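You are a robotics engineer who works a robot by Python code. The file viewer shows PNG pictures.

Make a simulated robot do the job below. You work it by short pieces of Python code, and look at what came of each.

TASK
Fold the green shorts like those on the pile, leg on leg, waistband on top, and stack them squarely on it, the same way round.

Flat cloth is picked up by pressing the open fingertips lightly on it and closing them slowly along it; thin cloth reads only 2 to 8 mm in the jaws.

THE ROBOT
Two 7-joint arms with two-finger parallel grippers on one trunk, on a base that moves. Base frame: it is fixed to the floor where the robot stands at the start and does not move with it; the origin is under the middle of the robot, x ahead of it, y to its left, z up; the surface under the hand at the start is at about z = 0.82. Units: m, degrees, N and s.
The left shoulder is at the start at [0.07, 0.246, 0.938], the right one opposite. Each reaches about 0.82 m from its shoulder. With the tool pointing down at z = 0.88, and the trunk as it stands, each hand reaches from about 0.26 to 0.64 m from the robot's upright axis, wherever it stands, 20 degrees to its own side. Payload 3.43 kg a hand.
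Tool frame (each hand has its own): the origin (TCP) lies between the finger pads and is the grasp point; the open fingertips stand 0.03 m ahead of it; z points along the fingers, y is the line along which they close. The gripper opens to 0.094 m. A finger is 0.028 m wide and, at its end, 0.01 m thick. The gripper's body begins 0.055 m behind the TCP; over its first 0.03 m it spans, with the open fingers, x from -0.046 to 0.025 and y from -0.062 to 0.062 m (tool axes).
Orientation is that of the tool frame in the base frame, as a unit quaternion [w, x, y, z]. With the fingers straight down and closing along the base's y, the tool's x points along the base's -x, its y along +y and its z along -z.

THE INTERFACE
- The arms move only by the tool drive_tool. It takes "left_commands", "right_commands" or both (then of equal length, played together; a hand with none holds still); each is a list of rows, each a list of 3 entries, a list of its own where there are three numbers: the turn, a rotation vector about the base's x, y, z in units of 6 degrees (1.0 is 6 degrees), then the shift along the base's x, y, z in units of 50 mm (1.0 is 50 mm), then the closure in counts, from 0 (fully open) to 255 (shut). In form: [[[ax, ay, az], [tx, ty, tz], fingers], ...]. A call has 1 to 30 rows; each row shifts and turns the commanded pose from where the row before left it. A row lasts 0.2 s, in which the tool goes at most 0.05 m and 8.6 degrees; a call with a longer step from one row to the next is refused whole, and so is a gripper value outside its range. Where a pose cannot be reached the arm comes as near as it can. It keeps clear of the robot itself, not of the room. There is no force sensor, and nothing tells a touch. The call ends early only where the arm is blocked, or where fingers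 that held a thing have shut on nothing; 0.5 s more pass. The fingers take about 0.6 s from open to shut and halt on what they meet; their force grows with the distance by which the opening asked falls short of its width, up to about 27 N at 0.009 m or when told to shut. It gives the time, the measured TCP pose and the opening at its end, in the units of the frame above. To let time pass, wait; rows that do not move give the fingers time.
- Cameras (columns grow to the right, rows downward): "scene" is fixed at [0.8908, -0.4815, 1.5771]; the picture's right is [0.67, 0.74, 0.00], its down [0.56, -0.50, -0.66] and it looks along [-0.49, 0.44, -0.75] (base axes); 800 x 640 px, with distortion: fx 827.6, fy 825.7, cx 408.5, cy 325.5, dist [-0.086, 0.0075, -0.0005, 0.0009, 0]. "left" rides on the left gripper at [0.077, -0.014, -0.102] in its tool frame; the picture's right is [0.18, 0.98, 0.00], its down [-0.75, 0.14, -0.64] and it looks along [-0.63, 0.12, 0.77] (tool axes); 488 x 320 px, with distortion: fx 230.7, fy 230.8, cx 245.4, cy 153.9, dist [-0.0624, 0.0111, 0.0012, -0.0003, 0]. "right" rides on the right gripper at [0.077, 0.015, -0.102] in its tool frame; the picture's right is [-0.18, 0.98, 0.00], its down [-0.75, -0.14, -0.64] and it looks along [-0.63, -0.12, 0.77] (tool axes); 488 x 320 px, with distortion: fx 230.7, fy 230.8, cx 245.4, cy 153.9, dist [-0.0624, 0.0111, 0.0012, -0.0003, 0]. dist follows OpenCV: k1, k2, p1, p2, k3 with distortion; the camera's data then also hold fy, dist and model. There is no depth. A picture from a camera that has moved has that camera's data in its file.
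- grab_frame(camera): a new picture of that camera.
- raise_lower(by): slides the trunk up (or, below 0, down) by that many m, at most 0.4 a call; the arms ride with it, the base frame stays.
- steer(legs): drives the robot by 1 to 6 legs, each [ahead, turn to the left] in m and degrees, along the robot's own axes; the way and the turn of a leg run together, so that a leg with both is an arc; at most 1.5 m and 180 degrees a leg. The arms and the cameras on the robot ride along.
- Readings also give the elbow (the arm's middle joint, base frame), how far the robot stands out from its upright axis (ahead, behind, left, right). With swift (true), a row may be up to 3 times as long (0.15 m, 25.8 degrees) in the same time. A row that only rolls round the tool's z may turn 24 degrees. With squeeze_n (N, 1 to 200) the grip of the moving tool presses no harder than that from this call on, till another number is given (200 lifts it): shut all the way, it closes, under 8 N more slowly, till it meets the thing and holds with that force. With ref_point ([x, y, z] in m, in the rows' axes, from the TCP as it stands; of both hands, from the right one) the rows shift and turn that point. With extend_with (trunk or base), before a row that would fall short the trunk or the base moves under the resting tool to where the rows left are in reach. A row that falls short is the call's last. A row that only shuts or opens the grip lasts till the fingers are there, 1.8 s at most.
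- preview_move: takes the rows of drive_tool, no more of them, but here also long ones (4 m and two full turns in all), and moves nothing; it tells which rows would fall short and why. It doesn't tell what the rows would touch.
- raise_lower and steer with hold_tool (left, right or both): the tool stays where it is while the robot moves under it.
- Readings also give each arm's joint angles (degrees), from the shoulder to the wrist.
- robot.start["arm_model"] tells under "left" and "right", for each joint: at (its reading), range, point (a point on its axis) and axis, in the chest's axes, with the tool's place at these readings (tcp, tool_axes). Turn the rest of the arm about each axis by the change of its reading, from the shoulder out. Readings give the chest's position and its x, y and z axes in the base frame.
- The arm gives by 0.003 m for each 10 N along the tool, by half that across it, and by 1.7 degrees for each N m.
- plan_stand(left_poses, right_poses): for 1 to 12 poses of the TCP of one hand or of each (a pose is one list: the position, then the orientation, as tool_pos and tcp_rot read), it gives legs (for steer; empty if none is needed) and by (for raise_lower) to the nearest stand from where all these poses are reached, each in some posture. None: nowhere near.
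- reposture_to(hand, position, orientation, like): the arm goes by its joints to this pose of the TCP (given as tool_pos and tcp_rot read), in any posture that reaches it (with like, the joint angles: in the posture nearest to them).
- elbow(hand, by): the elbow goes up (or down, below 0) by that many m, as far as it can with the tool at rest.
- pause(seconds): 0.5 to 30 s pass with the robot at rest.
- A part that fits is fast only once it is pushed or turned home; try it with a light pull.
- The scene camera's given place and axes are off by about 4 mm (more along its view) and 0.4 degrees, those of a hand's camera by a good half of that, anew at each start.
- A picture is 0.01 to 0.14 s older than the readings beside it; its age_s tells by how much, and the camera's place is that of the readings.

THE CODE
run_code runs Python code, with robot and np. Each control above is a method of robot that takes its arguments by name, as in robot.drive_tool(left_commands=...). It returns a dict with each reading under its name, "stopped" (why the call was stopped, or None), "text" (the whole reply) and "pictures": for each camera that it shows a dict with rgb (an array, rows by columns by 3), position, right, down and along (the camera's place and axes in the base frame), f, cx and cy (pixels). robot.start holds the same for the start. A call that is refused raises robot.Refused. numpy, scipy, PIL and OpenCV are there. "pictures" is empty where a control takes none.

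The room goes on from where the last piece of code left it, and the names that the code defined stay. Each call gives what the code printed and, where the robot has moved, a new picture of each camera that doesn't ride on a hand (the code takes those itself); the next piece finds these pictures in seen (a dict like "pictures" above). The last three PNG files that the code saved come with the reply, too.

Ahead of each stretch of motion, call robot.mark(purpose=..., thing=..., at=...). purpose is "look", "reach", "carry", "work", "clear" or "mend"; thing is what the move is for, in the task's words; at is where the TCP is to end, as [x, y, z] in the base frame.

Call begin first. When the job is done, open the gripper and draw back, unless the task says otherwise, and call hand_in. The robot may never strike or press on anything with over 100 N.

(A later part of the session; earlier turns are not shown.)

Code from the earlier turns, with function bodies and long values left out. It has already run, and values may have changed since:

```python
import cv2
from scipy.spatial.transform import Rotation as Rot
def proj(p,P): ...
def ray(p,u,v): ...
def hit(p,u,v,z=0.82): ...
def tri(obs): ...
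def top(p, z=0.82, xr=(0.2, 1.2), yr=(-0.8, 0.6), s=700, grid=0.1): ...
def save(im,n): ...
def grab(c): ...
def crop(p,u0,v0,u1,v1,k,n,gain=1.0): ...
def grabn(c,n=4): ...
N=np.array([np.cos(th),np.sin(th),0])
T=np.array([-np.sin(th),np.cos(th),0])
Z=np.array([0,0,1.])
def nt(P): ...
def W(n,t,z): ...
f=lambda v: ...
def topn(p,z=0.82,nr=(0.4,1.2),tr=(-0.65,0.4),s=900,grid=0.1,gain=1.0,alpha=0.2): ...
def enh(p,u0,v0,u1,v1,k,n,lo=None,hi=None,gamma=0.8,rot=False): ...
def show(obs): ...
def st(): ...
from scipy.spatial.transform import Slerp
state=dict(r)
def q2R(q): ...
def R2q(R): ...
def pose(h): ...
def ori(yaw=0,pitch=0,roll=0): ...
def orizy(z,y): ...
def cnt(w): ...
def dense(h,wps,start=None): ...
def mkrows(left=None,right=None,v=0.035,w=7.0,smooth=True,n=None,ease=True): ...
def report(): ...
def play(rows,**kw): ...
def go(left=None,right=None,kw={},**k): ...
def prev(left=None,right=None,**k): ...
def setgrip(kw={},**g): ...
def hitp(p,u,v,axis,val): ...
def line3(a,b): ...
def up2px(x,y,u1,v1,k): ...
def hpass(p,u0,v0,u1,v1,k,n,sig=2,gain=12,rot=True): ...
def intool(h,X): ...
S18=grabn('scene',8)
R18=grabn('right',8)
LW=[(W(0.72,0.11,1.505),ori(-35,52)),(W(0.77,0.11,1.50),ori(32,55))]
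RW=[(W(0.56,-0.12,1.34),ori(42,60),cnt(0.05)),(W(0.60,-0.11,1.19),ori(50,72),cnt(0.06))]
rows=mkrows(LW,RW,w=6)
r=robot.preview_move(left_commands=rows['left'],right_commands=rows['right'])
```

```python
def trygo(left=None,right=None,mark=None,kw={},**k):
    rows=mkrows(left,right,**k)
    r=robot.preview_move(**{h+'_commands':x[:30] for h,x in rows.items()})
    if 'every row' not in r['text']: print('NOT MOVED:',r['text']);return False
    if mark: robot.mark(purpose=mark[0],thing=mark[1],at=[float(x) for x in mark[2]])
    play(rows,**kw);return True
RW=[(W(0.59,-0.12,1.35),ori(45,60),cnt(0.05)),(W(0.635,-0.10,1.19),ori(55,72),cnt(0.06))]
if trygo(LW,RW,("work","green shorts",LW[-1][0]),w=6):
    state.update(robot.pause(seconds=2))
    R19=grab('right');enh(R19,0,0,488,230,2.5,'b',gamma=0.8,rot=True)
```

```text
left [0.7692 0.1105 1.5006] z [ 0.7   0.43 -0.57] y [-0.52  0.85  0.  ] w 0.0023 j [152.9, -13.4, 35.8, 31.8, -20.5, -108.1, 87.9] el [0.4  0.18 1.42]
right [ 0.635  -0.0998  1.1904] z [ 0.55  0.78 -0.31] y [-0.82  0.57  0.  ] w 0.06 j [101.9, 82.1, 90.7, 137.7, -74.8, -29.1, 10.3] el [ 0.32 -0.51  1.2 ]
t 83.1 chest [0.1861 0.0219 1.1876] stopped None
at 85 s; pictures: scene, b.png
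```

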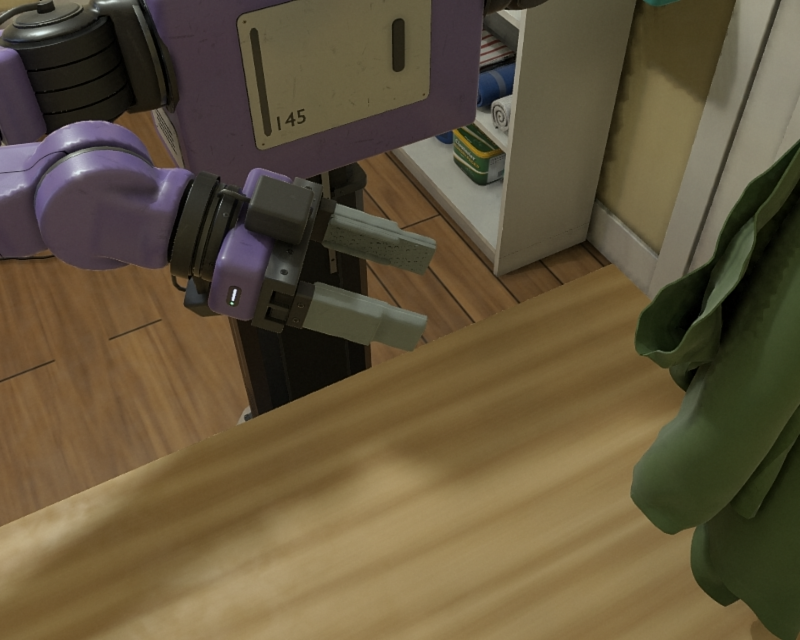

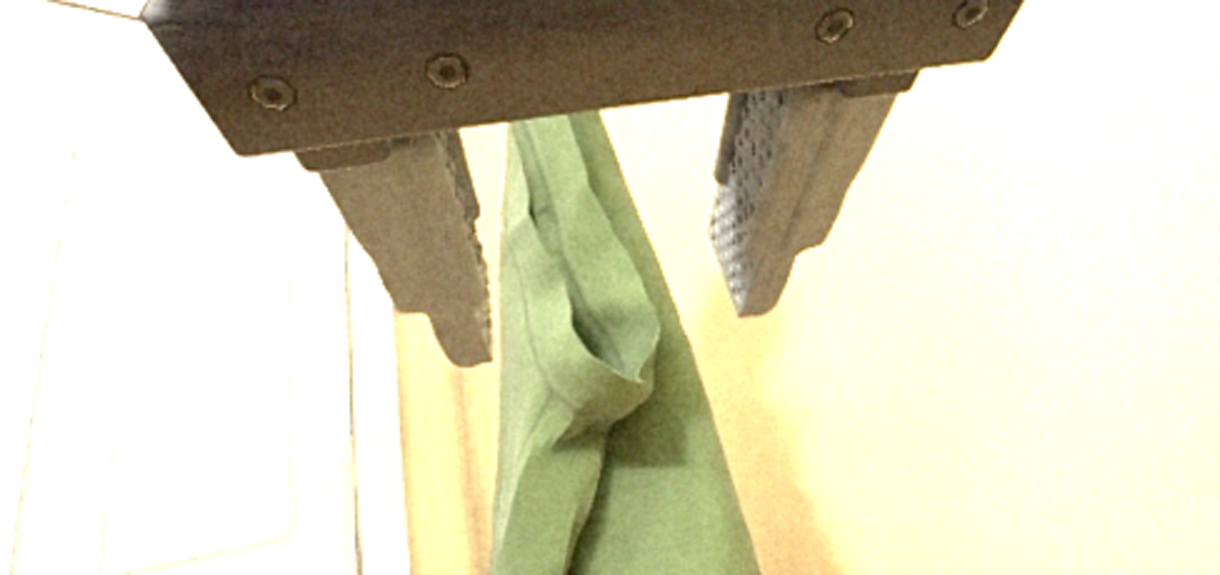

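```python
S19=grabn('scene',6);R19=grabn('right',6)
enh(S19,620,120,800,420,3.5,'a',gamma=0.8);enh(R19,205,30,305,160,8,'b',gamma=1.0,rot=True)
im=enh(S19,280,180,460,370,5,None,gamma=0.8,hi=200)
p,R=pose('right')
for sy in (-1,1):
  for x in (-0.014,0.014):
    for dy in (0,0.01):
        q=(proj(S19,p+R.apply([x,sy*(0.03+dy),0.03]))-[280,180]+0.5)*5-0.5;cv2.circle(im,tuple(np.round(q).astype(int)),3,(255,0,0),-1)
save(im,'c')
```

```text
at 87 s; pictures: a.png, b.png, c.png
```

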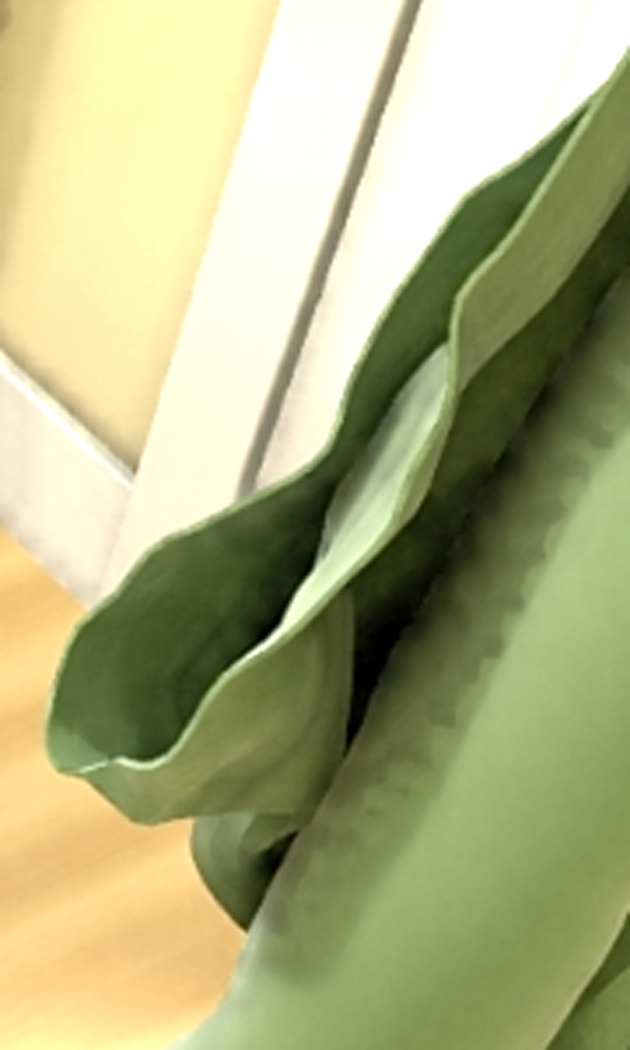

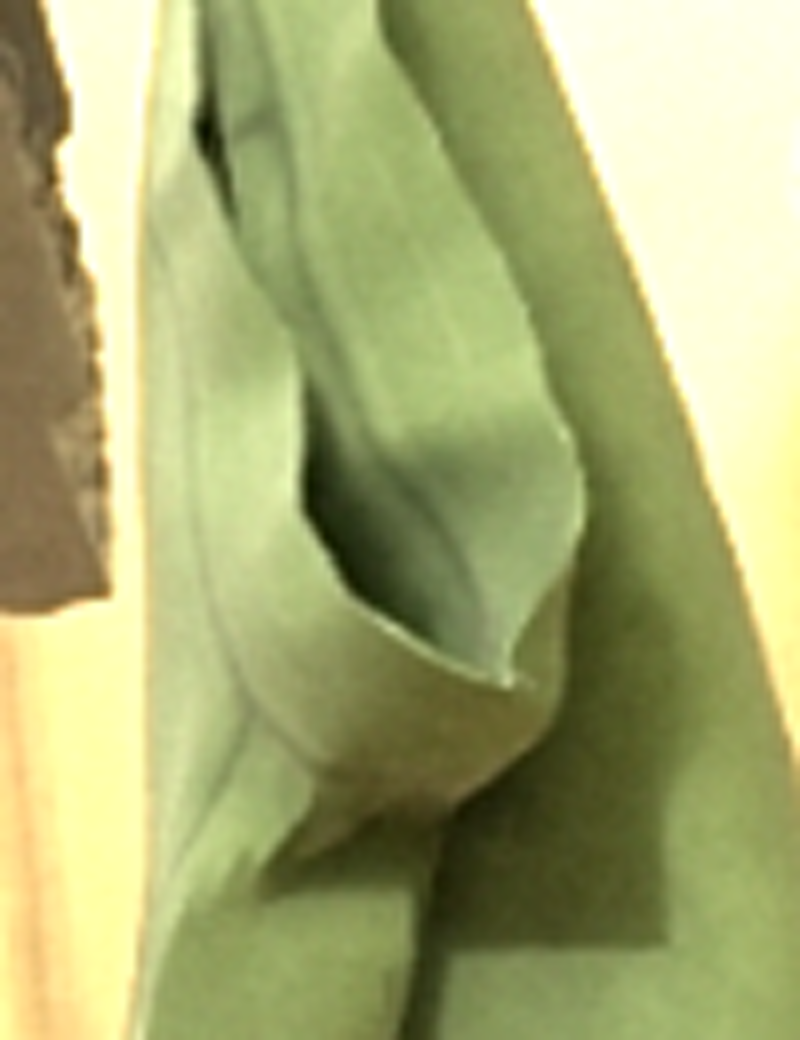

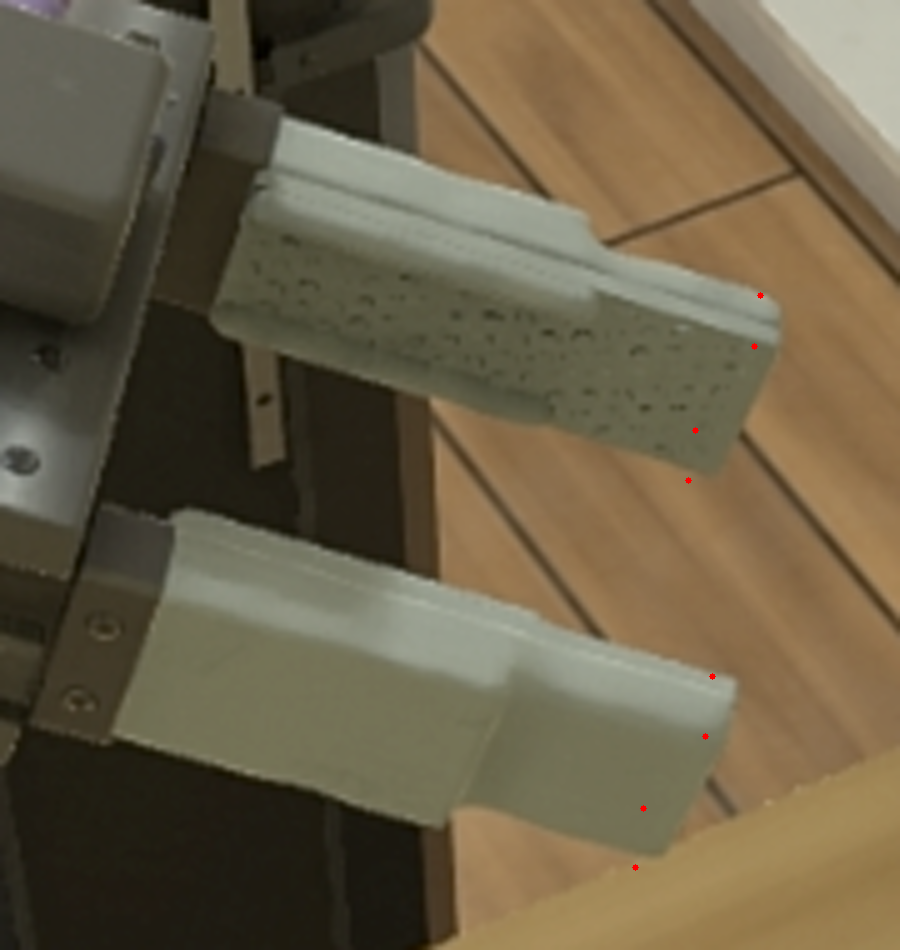

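```python
_grab=grab
def grab(c):
    p=dict(_grab(c))
    if c=='scene': p['cx']+=4.8;p['cy']-=1.0
    return p
S19=dict(S19);S19['cx']=408.5+4.8;S19['cy']=325.5-1.0
def c2px(x,y,u0,v0,k): return (u0+(x+.5)/k-.5,v0+(y+.5)/k-.5)
def match(pa,uv,pb,poly):
    pts=np.array(poly,float);s=np.r_[0,np.cumsum(np.linalg.norm(np.diff(pts,axis=0),axis=1))];u=np.linspace(0,s[-1],150)
    Q=np.stack([np.interp(u,s,pts[:,i]) for i in range(2)],1);best=None
    for q in Q:
        X,e=tri([(pa,*uv),(pb,*q)]);c=np.linalg.norm(proj(pa,X)-uv)
        if best is None or c<best[0]: best=(c,X,q)
    return best
Lw=[c2px(*q,620,120,3.5) for q in [(595,95),(465,195),(390,300),(345,390),(325,460),(150,550),(80,625),(50,720),(55,765),(80,770)]]
Rw=[c2px(*q,620,120,3.5) for q in [(80,770),(120,760),(165,760),(215,680),(290,630),(395,520),(450,400),(455,300),(520,230),(595,95)]]
for q in [(195,140),(300,345),(303,505),(350,595),(430,650),(510,683)]:
    c,X,_=match(R19,up2px(*q,305,160,8),S19,Lw);print('L',q,nt(X),intool('right',X),round(c,1))
for q in [(520,640),(560,580),(585,500),(565,430),(520,290),(380,40)]:
    c,X,_=match(R19,up2px(*q,305,160,8),S19,Rw);print('R',q,nt(X),intool('right',X),round(c,1))
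X=show([(R19,*up2px(510,683,305,160,8)),(S19,*c2px(80,770,620,120,3.5))])
X=show([(R19,*up2px(555,725,305,160,8)),(S19,*c2px(145,823,620,120,3.5))])
X=show([(R19,*up2px(440,815,305,160,8)),(S19,*c2px(290,815,620,120,3.5))])
X=show([(R19,*up2px(265,880,305,160,8)),(S19,*c2px(215,890,620,120,3.5))])
```

```text
L (195, 140) [0.7379 0.0945 1.2707] [-0.1437  0.0275  0.183 ] 0.0
L (300, 345) [0.7426 0.0766 1.2248] [-0.0964  0.0131  0.1857] 0.0
L (303, 505) [0.7254 0.0581 1.1931] [-0.0585  0.0165  0.1717] 0.1
L (350, 595) [0.7245 0.0477 1.1769] [-0.0404  0.0112  0.1682] 0.0
L (430, 650) [0.7314 0.0389 1.1665] [-0.0295  0.0004  0.1682] 0.2
L (510, 683) [0.7431 0.0375 1.1609] [-0.0259 -0.01    0.1752] 1.1
R (520, 640) [0.7451 0.0346 1.1662] [-0.0306 -0.0133  0.1724] 0.3
R (560, 580) [0.7499 0.0286 1.174 ] [-0.0373 -0.0205  0.1679] 0.5
R (585, 500) [0.7564 0.0258 1.185 ] [-0.0483 -0.0275  0.1659] 0.1
R (565, 430) [0.7638 0.035  1.1982] [-0.0645 -0.0282  0.173 ] 0.2
R (520, 290) [0.7704 0.0467 1.2262] [-0.0953 -0.0268  0.177 ] 0.0
R (380, 40) [0.7638 0.0653 1.2821] [-0.1519 -0.0105  0.1707] 0.0
[0.7431 0.0375 1.1609] [array([0.9, 0.6]), array([-0.2,  1.9])]
[0.7561 0.0445 1.1541] [array([1.2, 0.7]), array([-0.4,  2.6])]
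[0.7606 0.0816 1.1422] [array([-0.1, -0. ]), array([ 0. , -0.2])]
[0.7424 0.0844 1.1259] [array([-12.1,  -7.2]), array([  1.3, -25.8])]
at 87 s; pictures: none, as the robot has not moved
```

```python
Rr=ori(66,70)*Rot.from_rotvec([0,0,np.radians(20)]);xr,yr,zr=Rr.as_matrix().T
E=W(0.7375,0.038,1.175)
C=E+0.006*zr
RW=[(C-0.07*zr,Rr,cnt(0.064)),(C,Rr,cnt(0.064))]
if trygo(None,RW,("reach","other waistband end of the green shorts",C),v=0.025):
    R20=grab('right');S20=grab('scene');enh(R20,100,30,400,220,3,'a',gamma=0.9,rot=True);enh(S20,520,200,800,450,3.5,'b',gamma=0.8)
```

```text
left [0.769  0.1102 1.5011] z [ 0.69  0.43 -0.57] y [-0.53  0.85  0.  ] w 0.0023 j [152.5, -13.7, 35.7, 30.9, -20.2, -108.9, 88.2] el [0.41 0.18 1.42]
right [0.7395 0.043  1.1732] z [ 0.39  0.85 -0.35] y [-0.81  0.49  0.32] w 0.063 j [96.7, 43.2, 90.5, 105.5, -69.5, -27.8, 18.9] el [ 0.49 -0.4   1.22]
t 89.6 chest [0.1862 0.0215 1.1877] stopped None
at 90 s; pictures: scene, a.png, b.png
```

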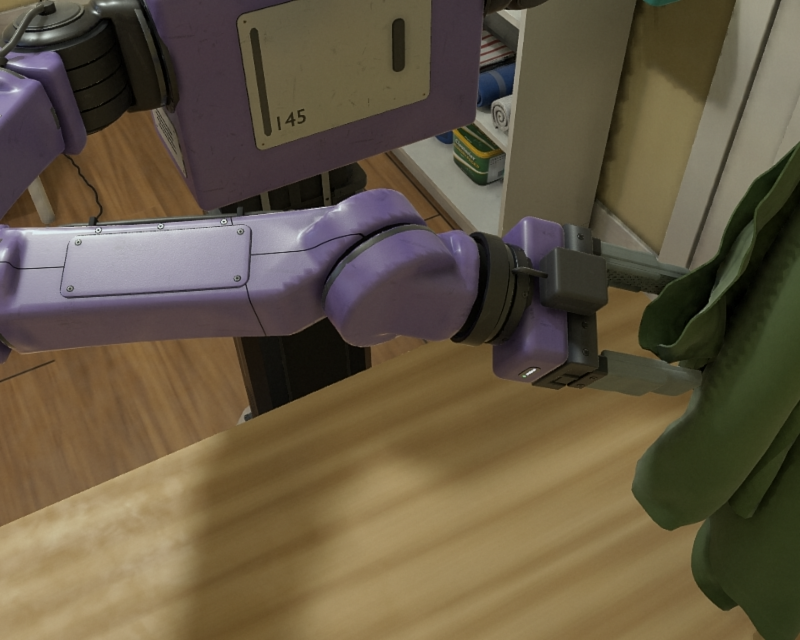

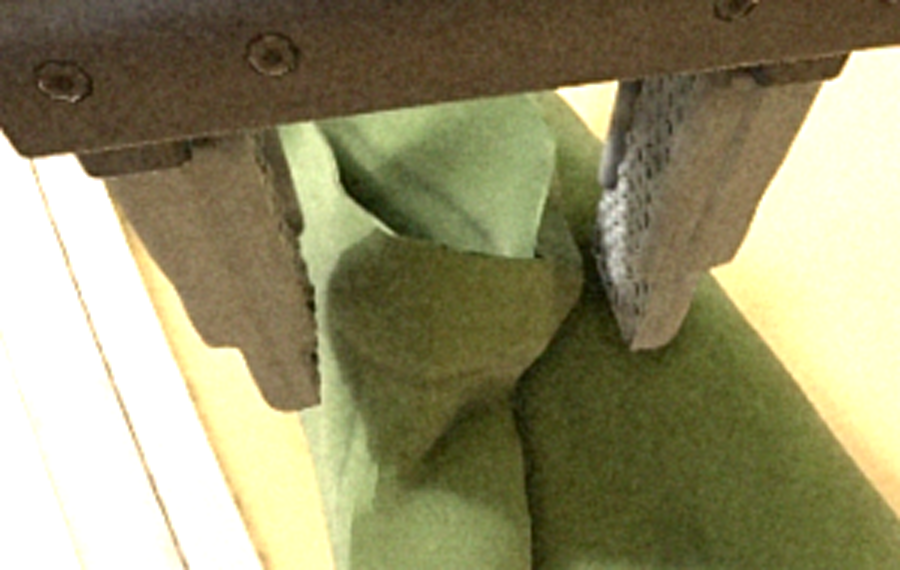

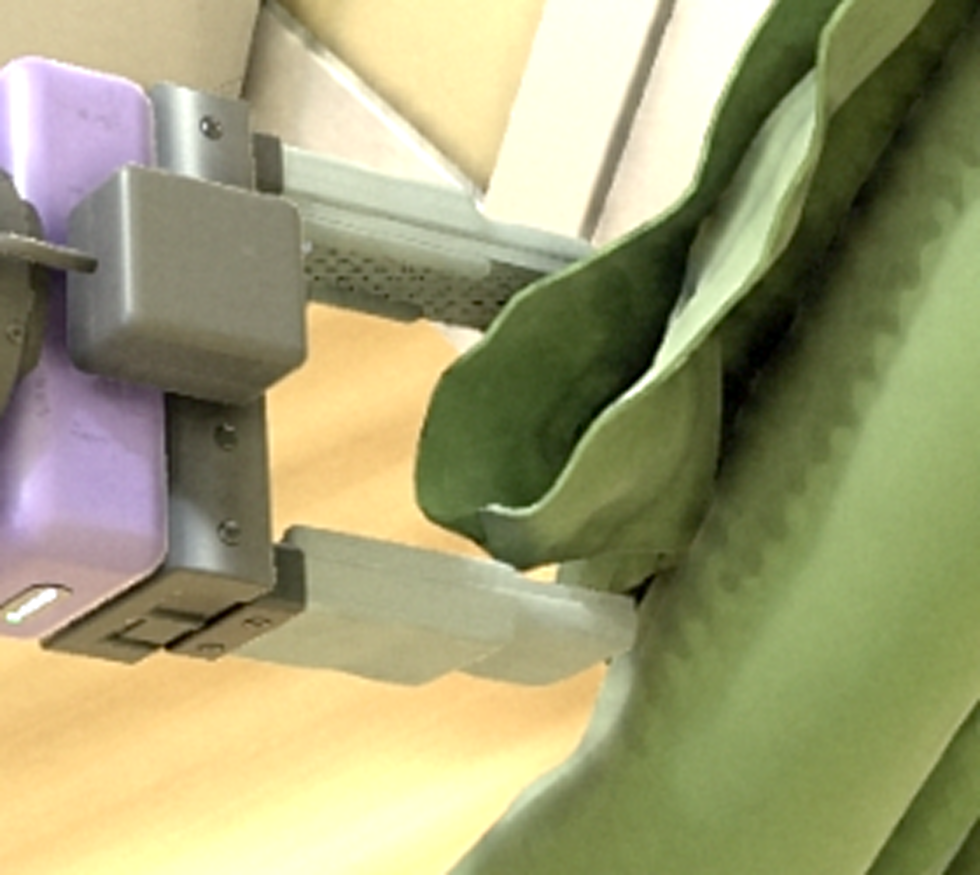

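```python
robot.mark(purpose="work",thing="other waistband end of the green shorts",at=list(C))
setgrip(right=255)
R21=grabn('right',3);L21=grabn('left',6);enh(R21,100,30,400,220,3,'a',gamma=0.9,rot=True);enh(L21,160,0,340,170,5,'b',gamma=0.9,rot=True)
```

```text
left [0.7691 0.1104 1.501 ] z [ 0.69  0.43 -0.57] y [-0.53  0.85  0.  ] w 0.0023 j [152.5, -13.7, 35.7, 30.9, -20.2, -108.9, 88.2] el [0.41 0.18 1.42]
right [0.7392 0.0428 1.1735] z [ 0.39  0.85 -0.35] y [-0.81  0.49  0.32] w 0.0072 j [96.8, 43.3, 90.4, 105.6, -69.3, -27.8, 18.9] el [ 0.48 -0.4   1.22]
t 95.0 chest [0.1864 0.0217 1.1877] stopped None
at 95 s; pictures: scene, a.png, b.png
```

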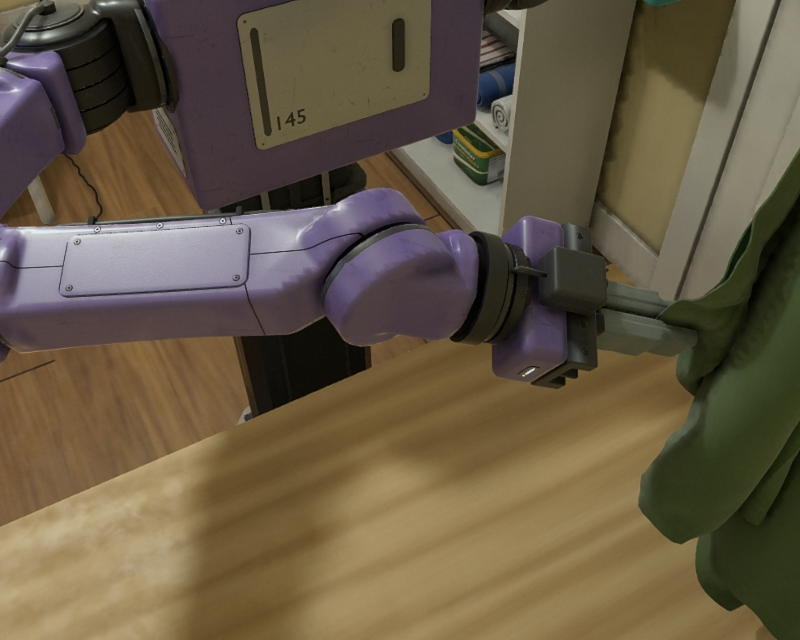

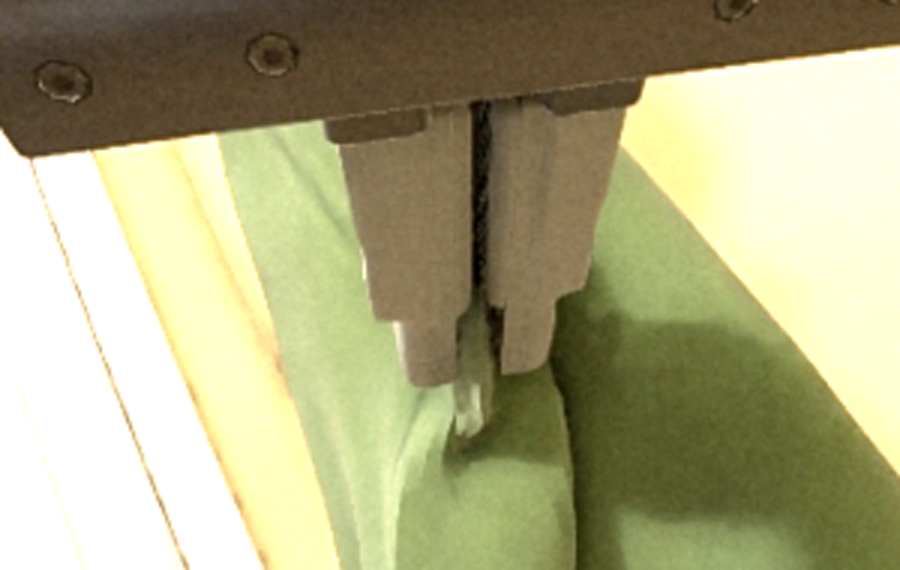

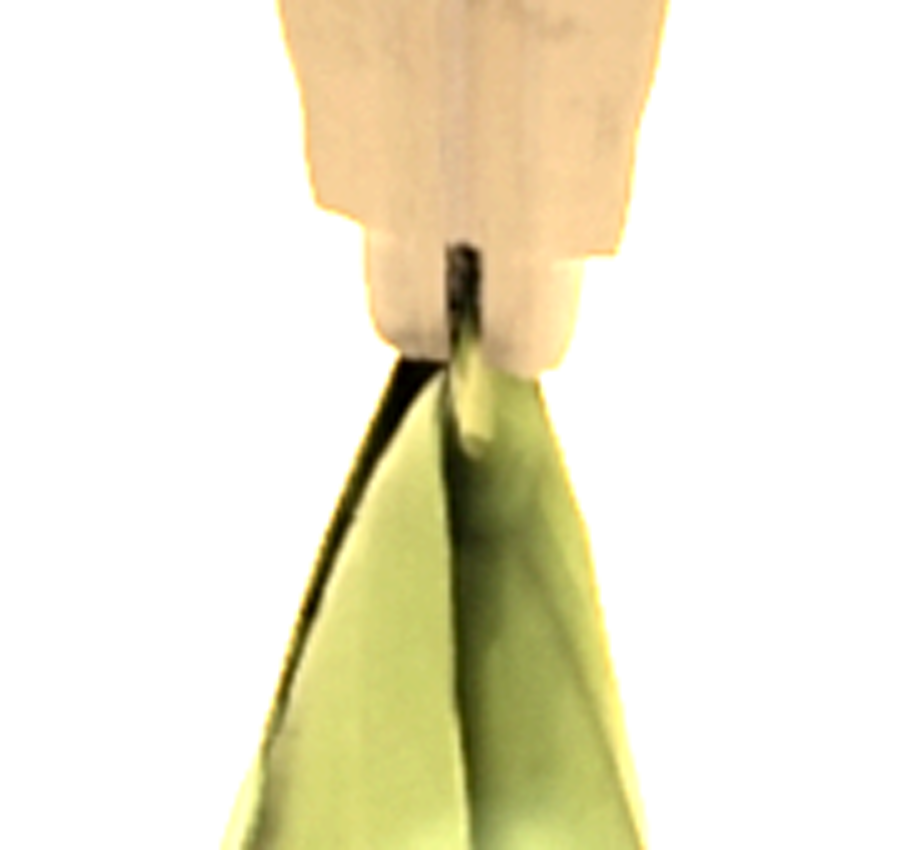

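```python
for yw in (80,110,130):
    a=np.radians(yw)
    Rl=orizy((0.3,-0.05,-0.95),(-np.sin(a),np.cos(a),0));Rr=orizy((0.3,0.2,-0.93),(-1,0,0))
    LW=[(W(0.72,0.20,1.45),Slerp([0,1],Rot.concatenate([pose('left')[1],Rl]))(0.5)),(W(0.64,0.235,1.38),Rl)]
    RW=[(W(0.69,-0.04,1.26),Slerp([0,1],Rot.concatenate([pose('right')[1],Rr]))(0.5)),(W(0.64,-0.065,1.38),Rr)]
    prev(LW,RW,w=6,v=0.025)
```

```text
13 every row is in reach
17 left hand would fall short: row 16, 17 (row 16: joint 1, 7 at its end (1 is at the shoulder); short by 0.012 m and 6.0 degrees; another posture of the arm reaches the last pose; with extend_with the robot looks for a place from which the rows are in reach)
20 left hand would fall short: row 16, 17, 18, 19, 20 (row 16: joint 1, 7 at its end (1 is at the shoulder); short by 0.008 m and 4.0 degrees; another posture of the arm reaches the last pose; with extend_with the robot looks for a place from which the rows are in reach)
at 95 s; pictures: scene
```

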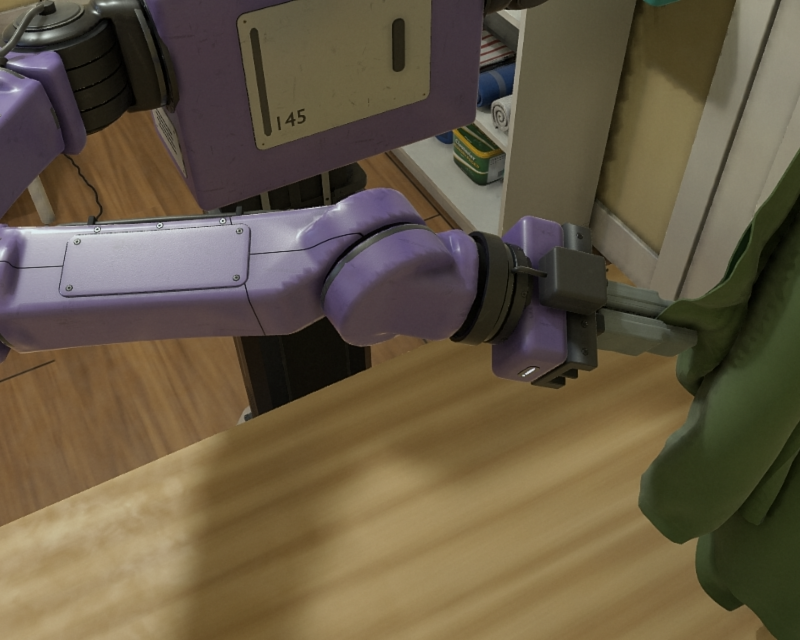

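```python
def mid(h,R,f=0.5): return Slerp([0,1],Rot.concatenate([pose(h)[1],R]))(f)
a=np.radians(80)
Rl=orizy((0.3,-0.05,-0.95),(-np.sin(a),np.cos(a),0));Rr=orizy((0.3,0.2,-0.93),(-1,0,0))
LW=[(W(0.72,0.20,1.46),mid('left',Rl)),(W(0.62,0.235,1.38),Rl)]
RW=[(W(0.68,-0.03,1.27),mid('right',Rr)),(W(0.62,-0.065,1.38),Rr)]
if trygo(LW,RW,("work","green shorts",RW[-1][0]),w=6,v=0.025):
    state.update(robot.pause(seconds=1.5))
    L22=grab('left');R22=grab('right');enh(L22,0,0,488,230,2,'a',gamma=0.8,rot=True);enh(R22,0,0,488,230,2,'b',gamma=0.8,rot=True)
```

```text
left [0.62   0.2339 1.3804] z [ 0.31 -0.05 -0.95] y [-0.94  0.17 -0.31] w 0.0023 j [169.6, 38.3, 50.3, 90.5, -5.0, -116.3, 157.3] el [0.32 0.43 1.42]
right [ 0.6211 -0.0657  1.3799] z [ 0.29  0.2  -0.93] y [-0.96  0.06 -0.29] w 0.0072 j [138.8, 32.7, 91.7, 86.4, -14.8, -123.2, 16.6] el [ 0.43 -0.36  1.38]
t 98.3 chest [0.1863 0.0213 1.188 ] stopped None
at 100 s; pictures: scene, a.png, b.png
```

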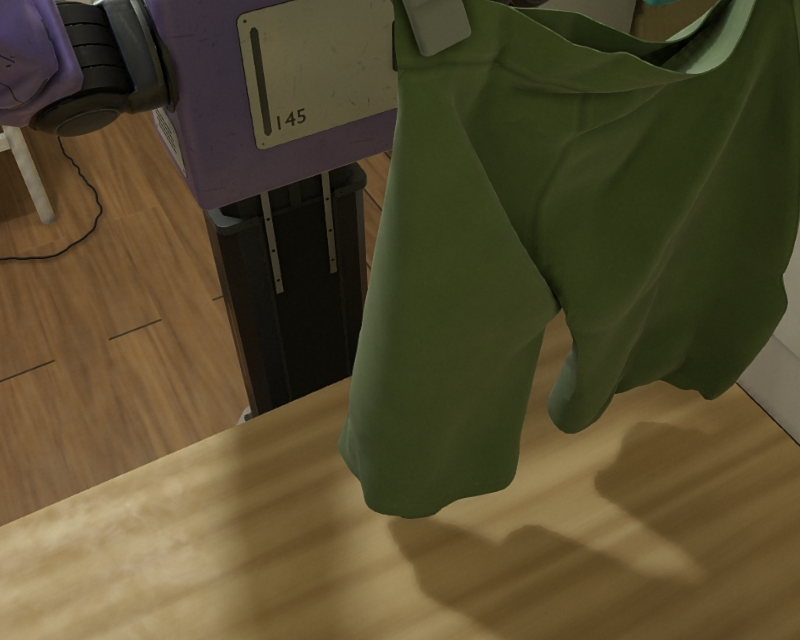

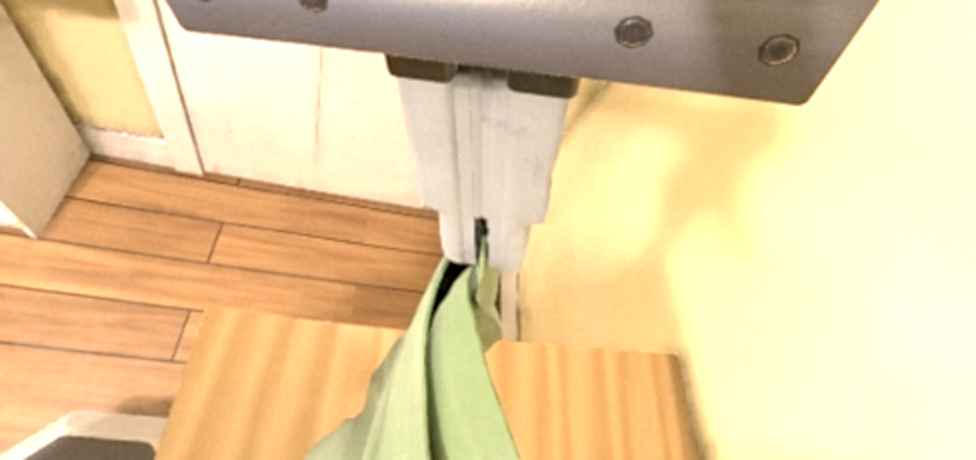

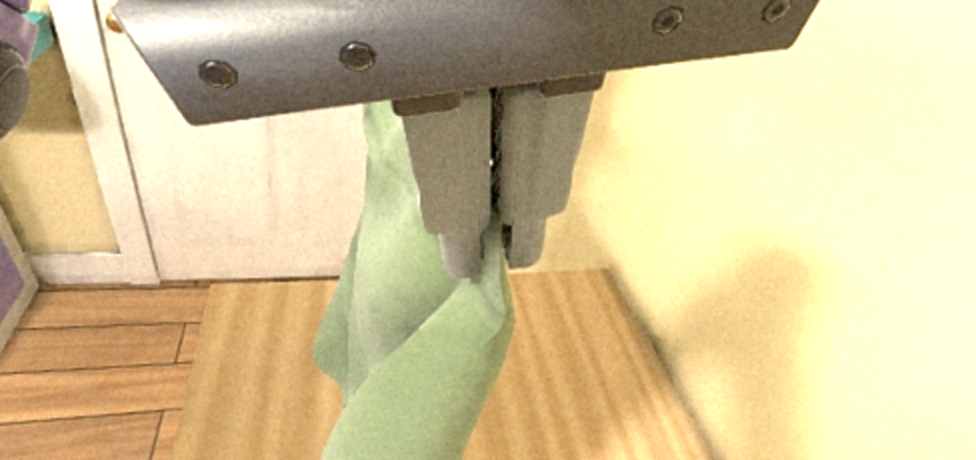

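```python
S22=grabn('scene',6)
def front(p,n,tr=(-0.25,0.45),zr=(0.8,1.45),s=1300,gain=1.8):
    ts=tr[0]+np.arange(int((tr[1]-tr[0])*s))/s;zs=zr[1]-np.arange(int((zr[1]-zr[0])*s))/s
    ZZ,TT=np.meshgrid(zs,ts,indexing='ij');P=n*N+TT[...,None]*T+ZZ[...,None]*Z
    uv=np.nan_to_num(proj(p,P),nan=-10).astype(np.float32);im=np.clip(cv2.remap(p['rgb'],uv[...,0],uv[...,1],cv2.INTER_CUBIC)*gain,0,255).astype(np.uint8)
    for t in np.arange(-0.2,0.45,0.1): c=int((t-tr[0])*s);cv2.line(im,(c,0),(c,im.shape[0]),(200,200,200),1);cv2.putText(im,'%.1f'%t,(c,12),0,0.4,(0,255,255))
    for z in np.arange(0.9,1.45,0.1): c=int((zr[1]-z)*s);cv2.line(im,(0,c),(im.shape[1],c),(200,200,200),1);cv2.putText(im,'%.1f'%z,(0,c),0,0.4,(0,255,255))
    return im
save(front(S22,0.63),'a');enh(S22,330,0,800,530,2,'b',gamma=0.9)
pts=[hitp(S22,*uv,N,0.63) for uv in [(470,0),(520,15),(570,45),(630,62),(690,74),(725,62),(748,20),(756,0)]]
print([nt(p) for p in pts],sum(np.linalg.norm(np.diff(pts,axis=0),axis=1)))
```

```text
[array([ 0.63  , -0.039 ,  1.3673]), array([ 0.63  , -0.0054,  1.3503]), array([0.63  , 0.0339, 1.3211]), array([0.63  , 0.0862, 1.295 ]), array([0.63  , 0.1458, 1.2692]), array([0.63  , 0.1789, 1.2696]), array([0.63  , 0.1899, 1.2995]), array([0.63  , 0.1919, 1.3138])] 0.2894126887527045
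at 104 s; pictures: a.png, b.png
```

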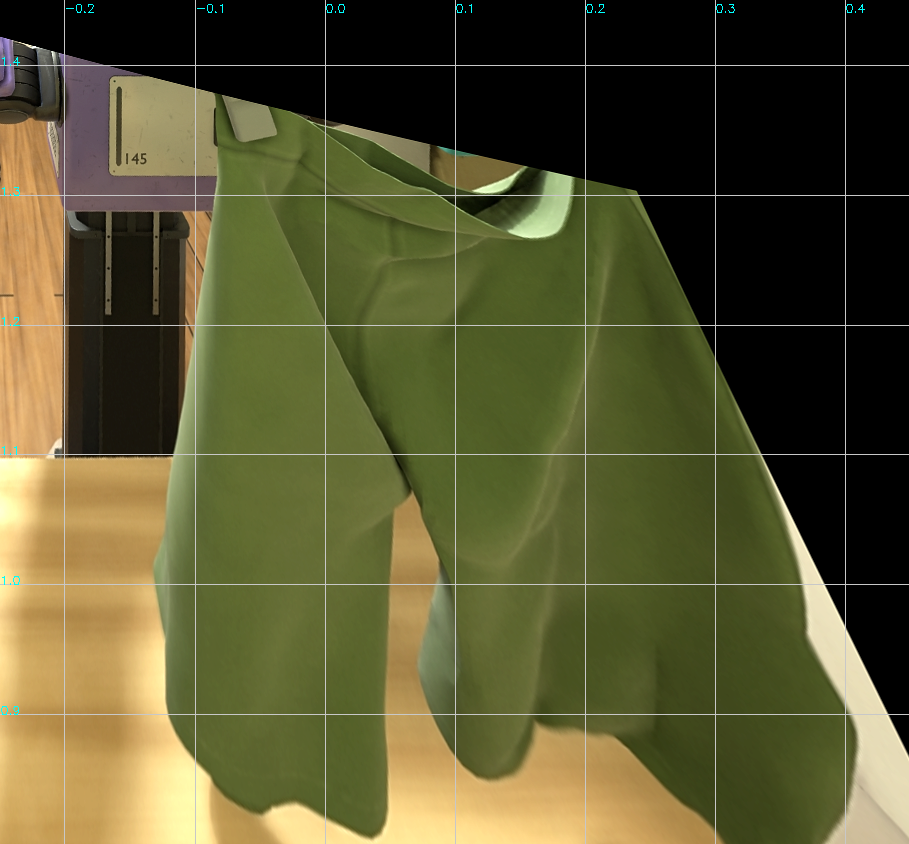

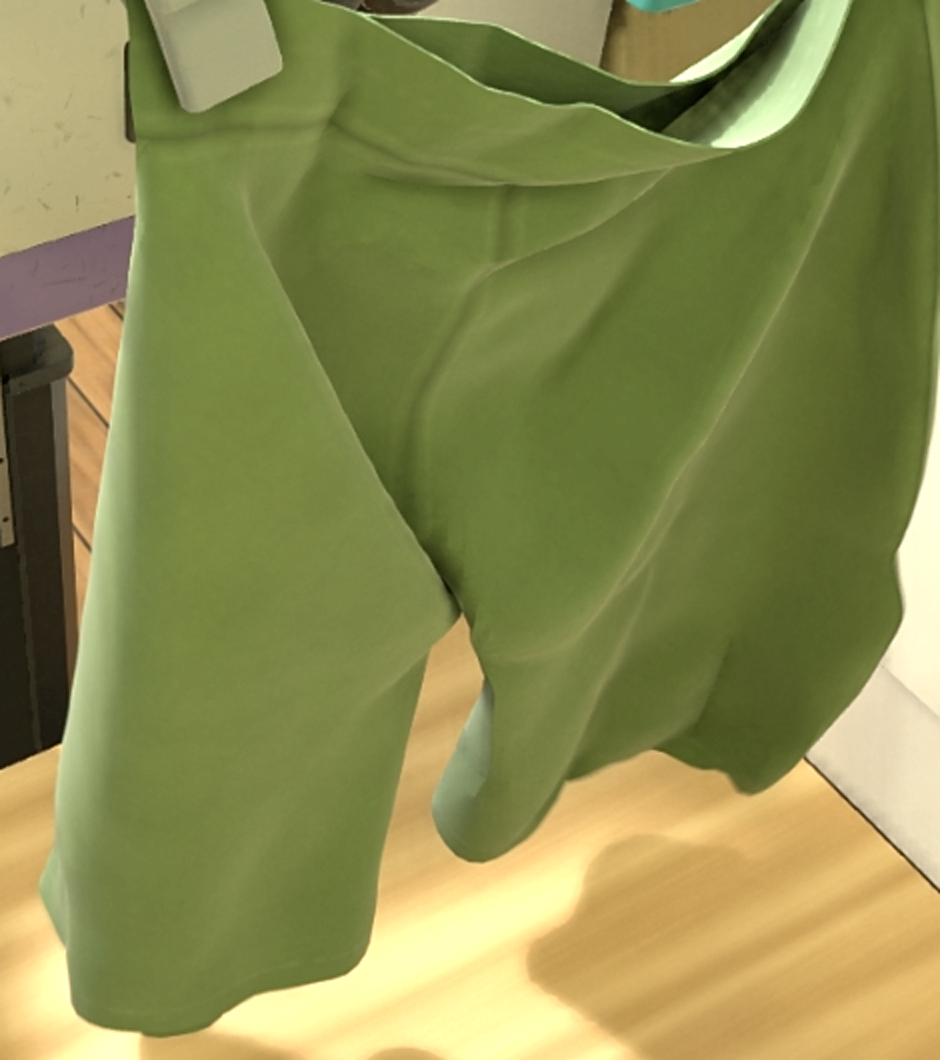

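```python
LW=[(W(0.60,0.255,1.365),Rl)];RW=[(W(0.60,-0.095,1.365),Rr)]
if trygo(LW,RW,("work","green shorts",RW[-1][0]),v=0.012):
    state.update(robot.pause(seconds=1.0))
    S23=grabn('scene',4);save(front(S23,0.61),'a');enh(S23,280,0,800,530,2,'b',gamma=0.9)
    L23=grab('left');R23=grab('right');save(np.vstack([enh(L23,0,0,488,230,2,None,gamma=0.8,rot=True),enh(R23,0,0,488,230,2,None,gamma=0.8,rot=True)]),'c')
```

```text
left [0.5994 0.2533 1.3651] z [ 0.3  -0.06 -0.95] y [-0.94  0.17 -0.3 ] w 0.0023 j [170.3, 45.6, 52.5, 97.0, -6.3, -119.2, 161.3] el [0.31 0.46 1.4 ]
right [ 0.5993 -0.094   1.3647] z [ 0.3   0.2  -0.93] y [-0.95  0.07 -0.3 ] w 0.0072 j [139.9, 40.4, 91.5, 95.7, -14.5, -122.4, 17.8] el [ 0.41 -0.39  1.37]
t 106.6 chest [0.186  0.0218 1.188 ] stopped None
at 109 s; pictures: scene, a.png, b.png, c.png
```

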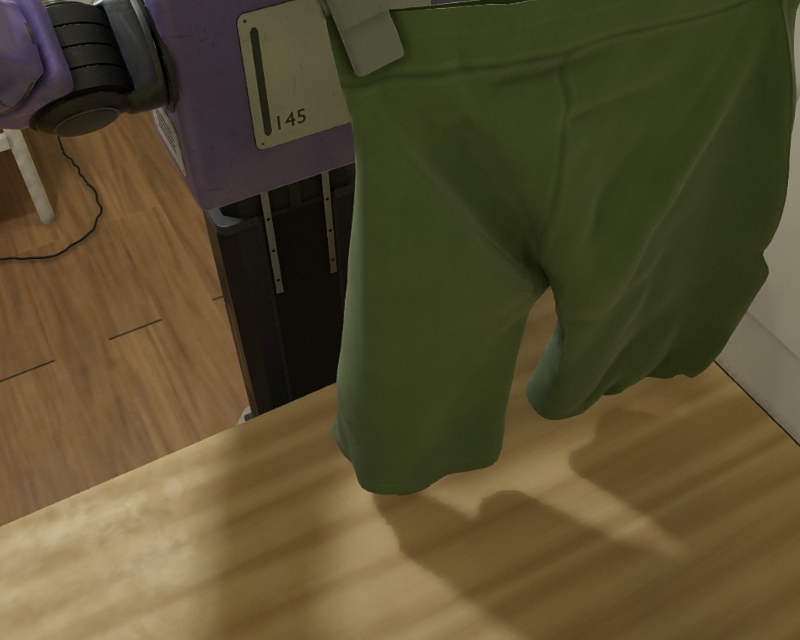

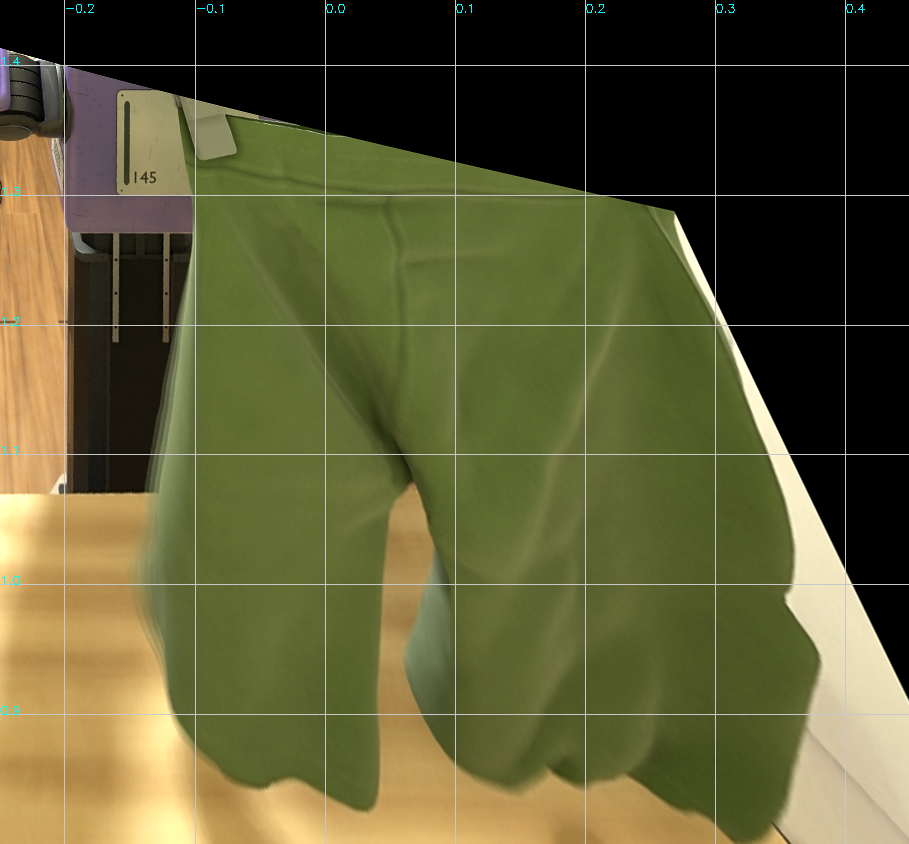

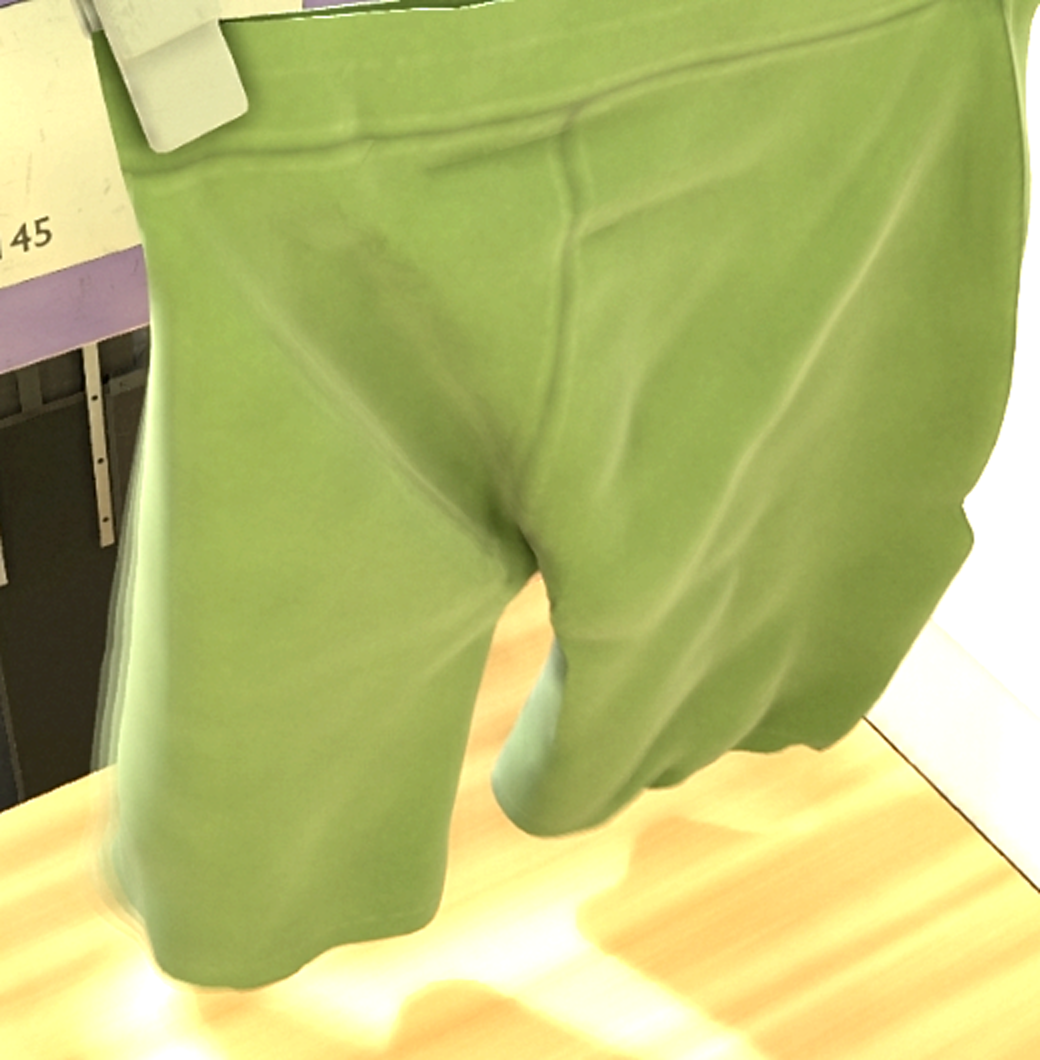

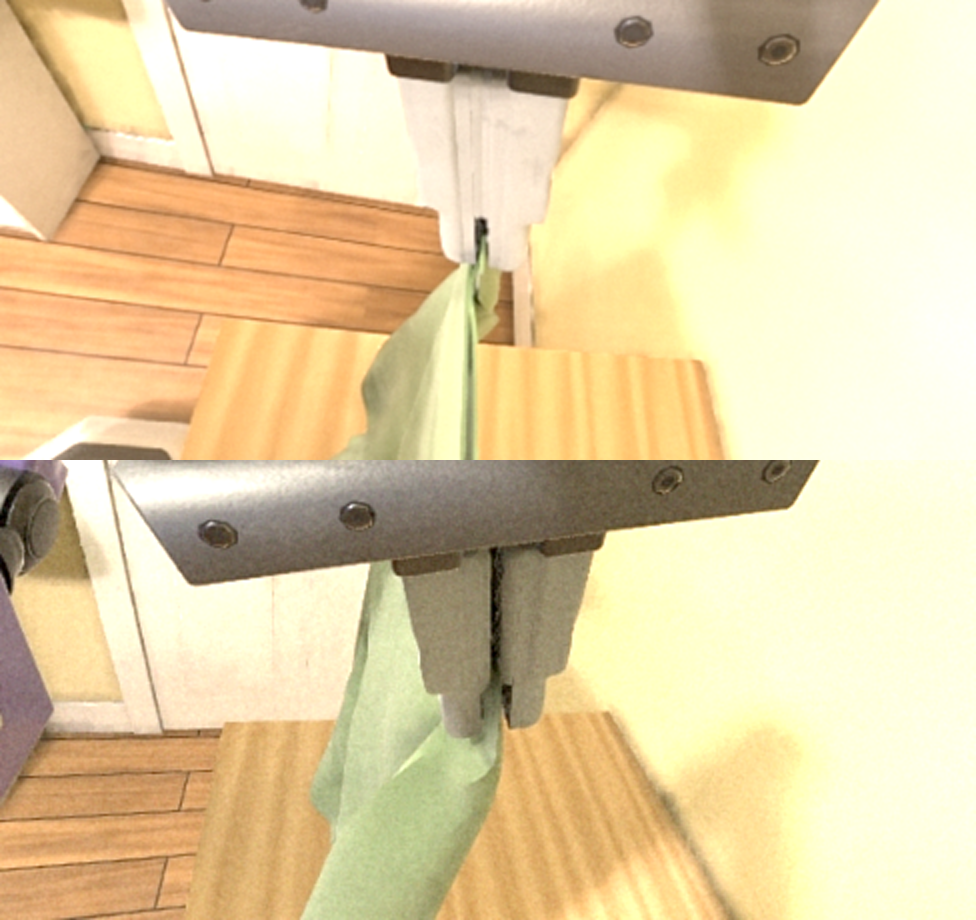

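```python
def tipw(n,t,z,R,g=None): return (W(n,t,z)-0.03*R.as_matrix()[:,2],R,g)
def RL(tilt,lean=-0.05,yw=80):
    a=np.radians(tilt);b=np.radians(yw);return orizy((np.sin(a),lean,-np.cos(a)),(-np.cos(a)*np.sin(b),np.cos(b),-np.sin(a)*np.sin(b)))
def RR(tilt,lean=0.2):
    a=np.radians(tilt);return orizy((np.sin(a),lean,-np.cos(a)),(-np.cos(a),0,-np.sin(a)))
def tip(h): p,R=pose(h);return p+0.03*R.as_matrix()[:,2]
print(nt(tip('left')),nt(tip('right')))
for uv in [(335,432),(365,488),(420,492),(497,462),(530,400),(555,419),(700,376),(767,265)]: print(uv,nt(hit(S23,*uv,0.85)))
hs=0.171
path=[(0.80,0.07,1.37,42,-0.05),(0.97,0.06,1.37,65,-0.05),(0.97,0.06,1.31,62,-0.05),(0.89,0.085,1.24,52,-0.05),(0.72,0.125,1.09,35,-0.1),(0.56,0.135,0.93,22,-0.2),(0.475,0.135,0.84,20,-0.25)]
LW=[tipw(n,t+hs,z,RL(a,l)) for n,t,z,a,l in path];RW=[tipw(n,t-hs,z,RR(a)) for n,t,z,a,l in path]
prev(LW,RW,v=0.048,w=8.4)
```

```text
[0.6082 0.2518 1.3363] [ 0.6084 -0.088   1.3367]
(335, 432) [ 0.5091 -0.1004  0.85  ]
(365, 488) [ 0.5845 -0.1032  0.85  ]
(420, 492) [ 0.6151 -0.0573  0.85  ]
(497, 462) [0.6229 0.0288 0.85  ]
(530, 400) [0.574  0.1027 0.85  ]
(555, 419) [0.6079 0.1119 0.85  ]
(700, 376) [0.6399 0.2886 0.85  ]
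(767, 265) [0.5463 0.487  0.85  ]
24 left hand would fall short: row 21, 22, 23, 24 (row 21: joint 4 at its end (1 is at the shoulder); short by 0.031 m and 2.0 degrees; the last pose is in reach with the trunk moved by 0.05 m; with extend_with the robot looks for a place from which the rows are in reach)
right hand would fall short: row 24 (row 24: joint 4 at its end (1 is at the shoulder); short by 0.028 m and 0.0 degrees; the last pose is in reach with the trunk moved by 0.05 m; with extend_with the robot looks for a place from which the rows are in reach)
at 111 s; pictures: scene
```

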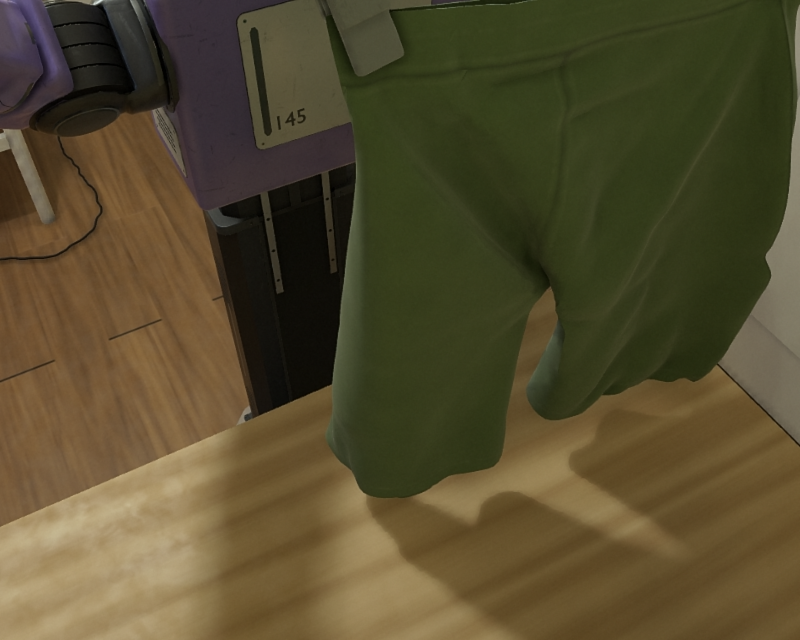

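```python
path=[(0.80,0.07,1.37,42,-0.05),(0.97,0.06,1.37,65,-0.05),(0.97,0.06,1.31,62,-0.05),(0.89,0.085,1.24,52,-0.05),(0.72,0.125,1.09,30,-0.1),(0.56,0.135,0.93,8,-0.2),(0.475,0.135,0.84,0,-0.3)]
LW=[tipw(n,t+hs,z,RL(a,l)) for n,t,z,a,l in path];RW=[tipw(n,t-hs,z,RR(a)) for n,t,z,a,l in path]
prev(LW,RW,v=0.048,w=8.4)
if trygo(LW[:2],RW[:2],("carry","green shorts",RW[1][0]),v=0.028):
    state.update(robot.pause(seconds=1.0))
    if trygo(LW[2:5],RW[2:5],("work","green shorts",RW[4][0]),v=0.028):
        L24=grab('left');R24=grab('right');S24=grab('scene')
        save(np.vstack([enh(L24,0,0,488,230,2,None,gamma=0.8,rot=True,hi=220),enh(R24,0,0,488,230,2,None,gamma=0.8,rot=True,hi=220)]),'c')
```

```text
24 every row is in reach
left [0.9426 0.2313 1.382 ] z [ 0.9  -0.05 -0.43] y [-0.42  0.17 -0.89] w 0.0023 j [131.6, 22.9, 61.1, 53.3, -68.2, -53.3, 126.2] el [0.47 0.36 1.36]
right [ 0.9432 -0.1166  1.3835] z [ 0.89  0.19 -0.42] y [-0.42 -0.   -0.91] w 0.0072 j [112.9, 19.5, 101.0, 50.0, -90.1, -66.3, -43.8] el [ 0.51 -0.29  1.3 ]
t 114.7 chest [0.1862 0.0217 1.1882] stopped None
left [0.7045 0.2994 1.1169] z [ 0.51 -0.1  -0.85] y [-0.84  0.17 -0.52] w 0.0023 j [148.0, 67.2, 41.8, 119.8, -68.1, -71.6, 146.8] el [0.34 0.53 1.29]
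right [ 0.705 -0.052  1.116] z [ 0.49  0.2  -0.85] y [-0.86 -0.   -0.5 ] w 0.0072 j [106.0, 42.3, 87.9, 114.3, -75.7, -86.8, 7.3] el [ 0.48 -0.4   1.25]
t 119.5 chest [0.1862 0.0218 1.1882] stopped None
at 120 s; pictures: scene, c.png
```

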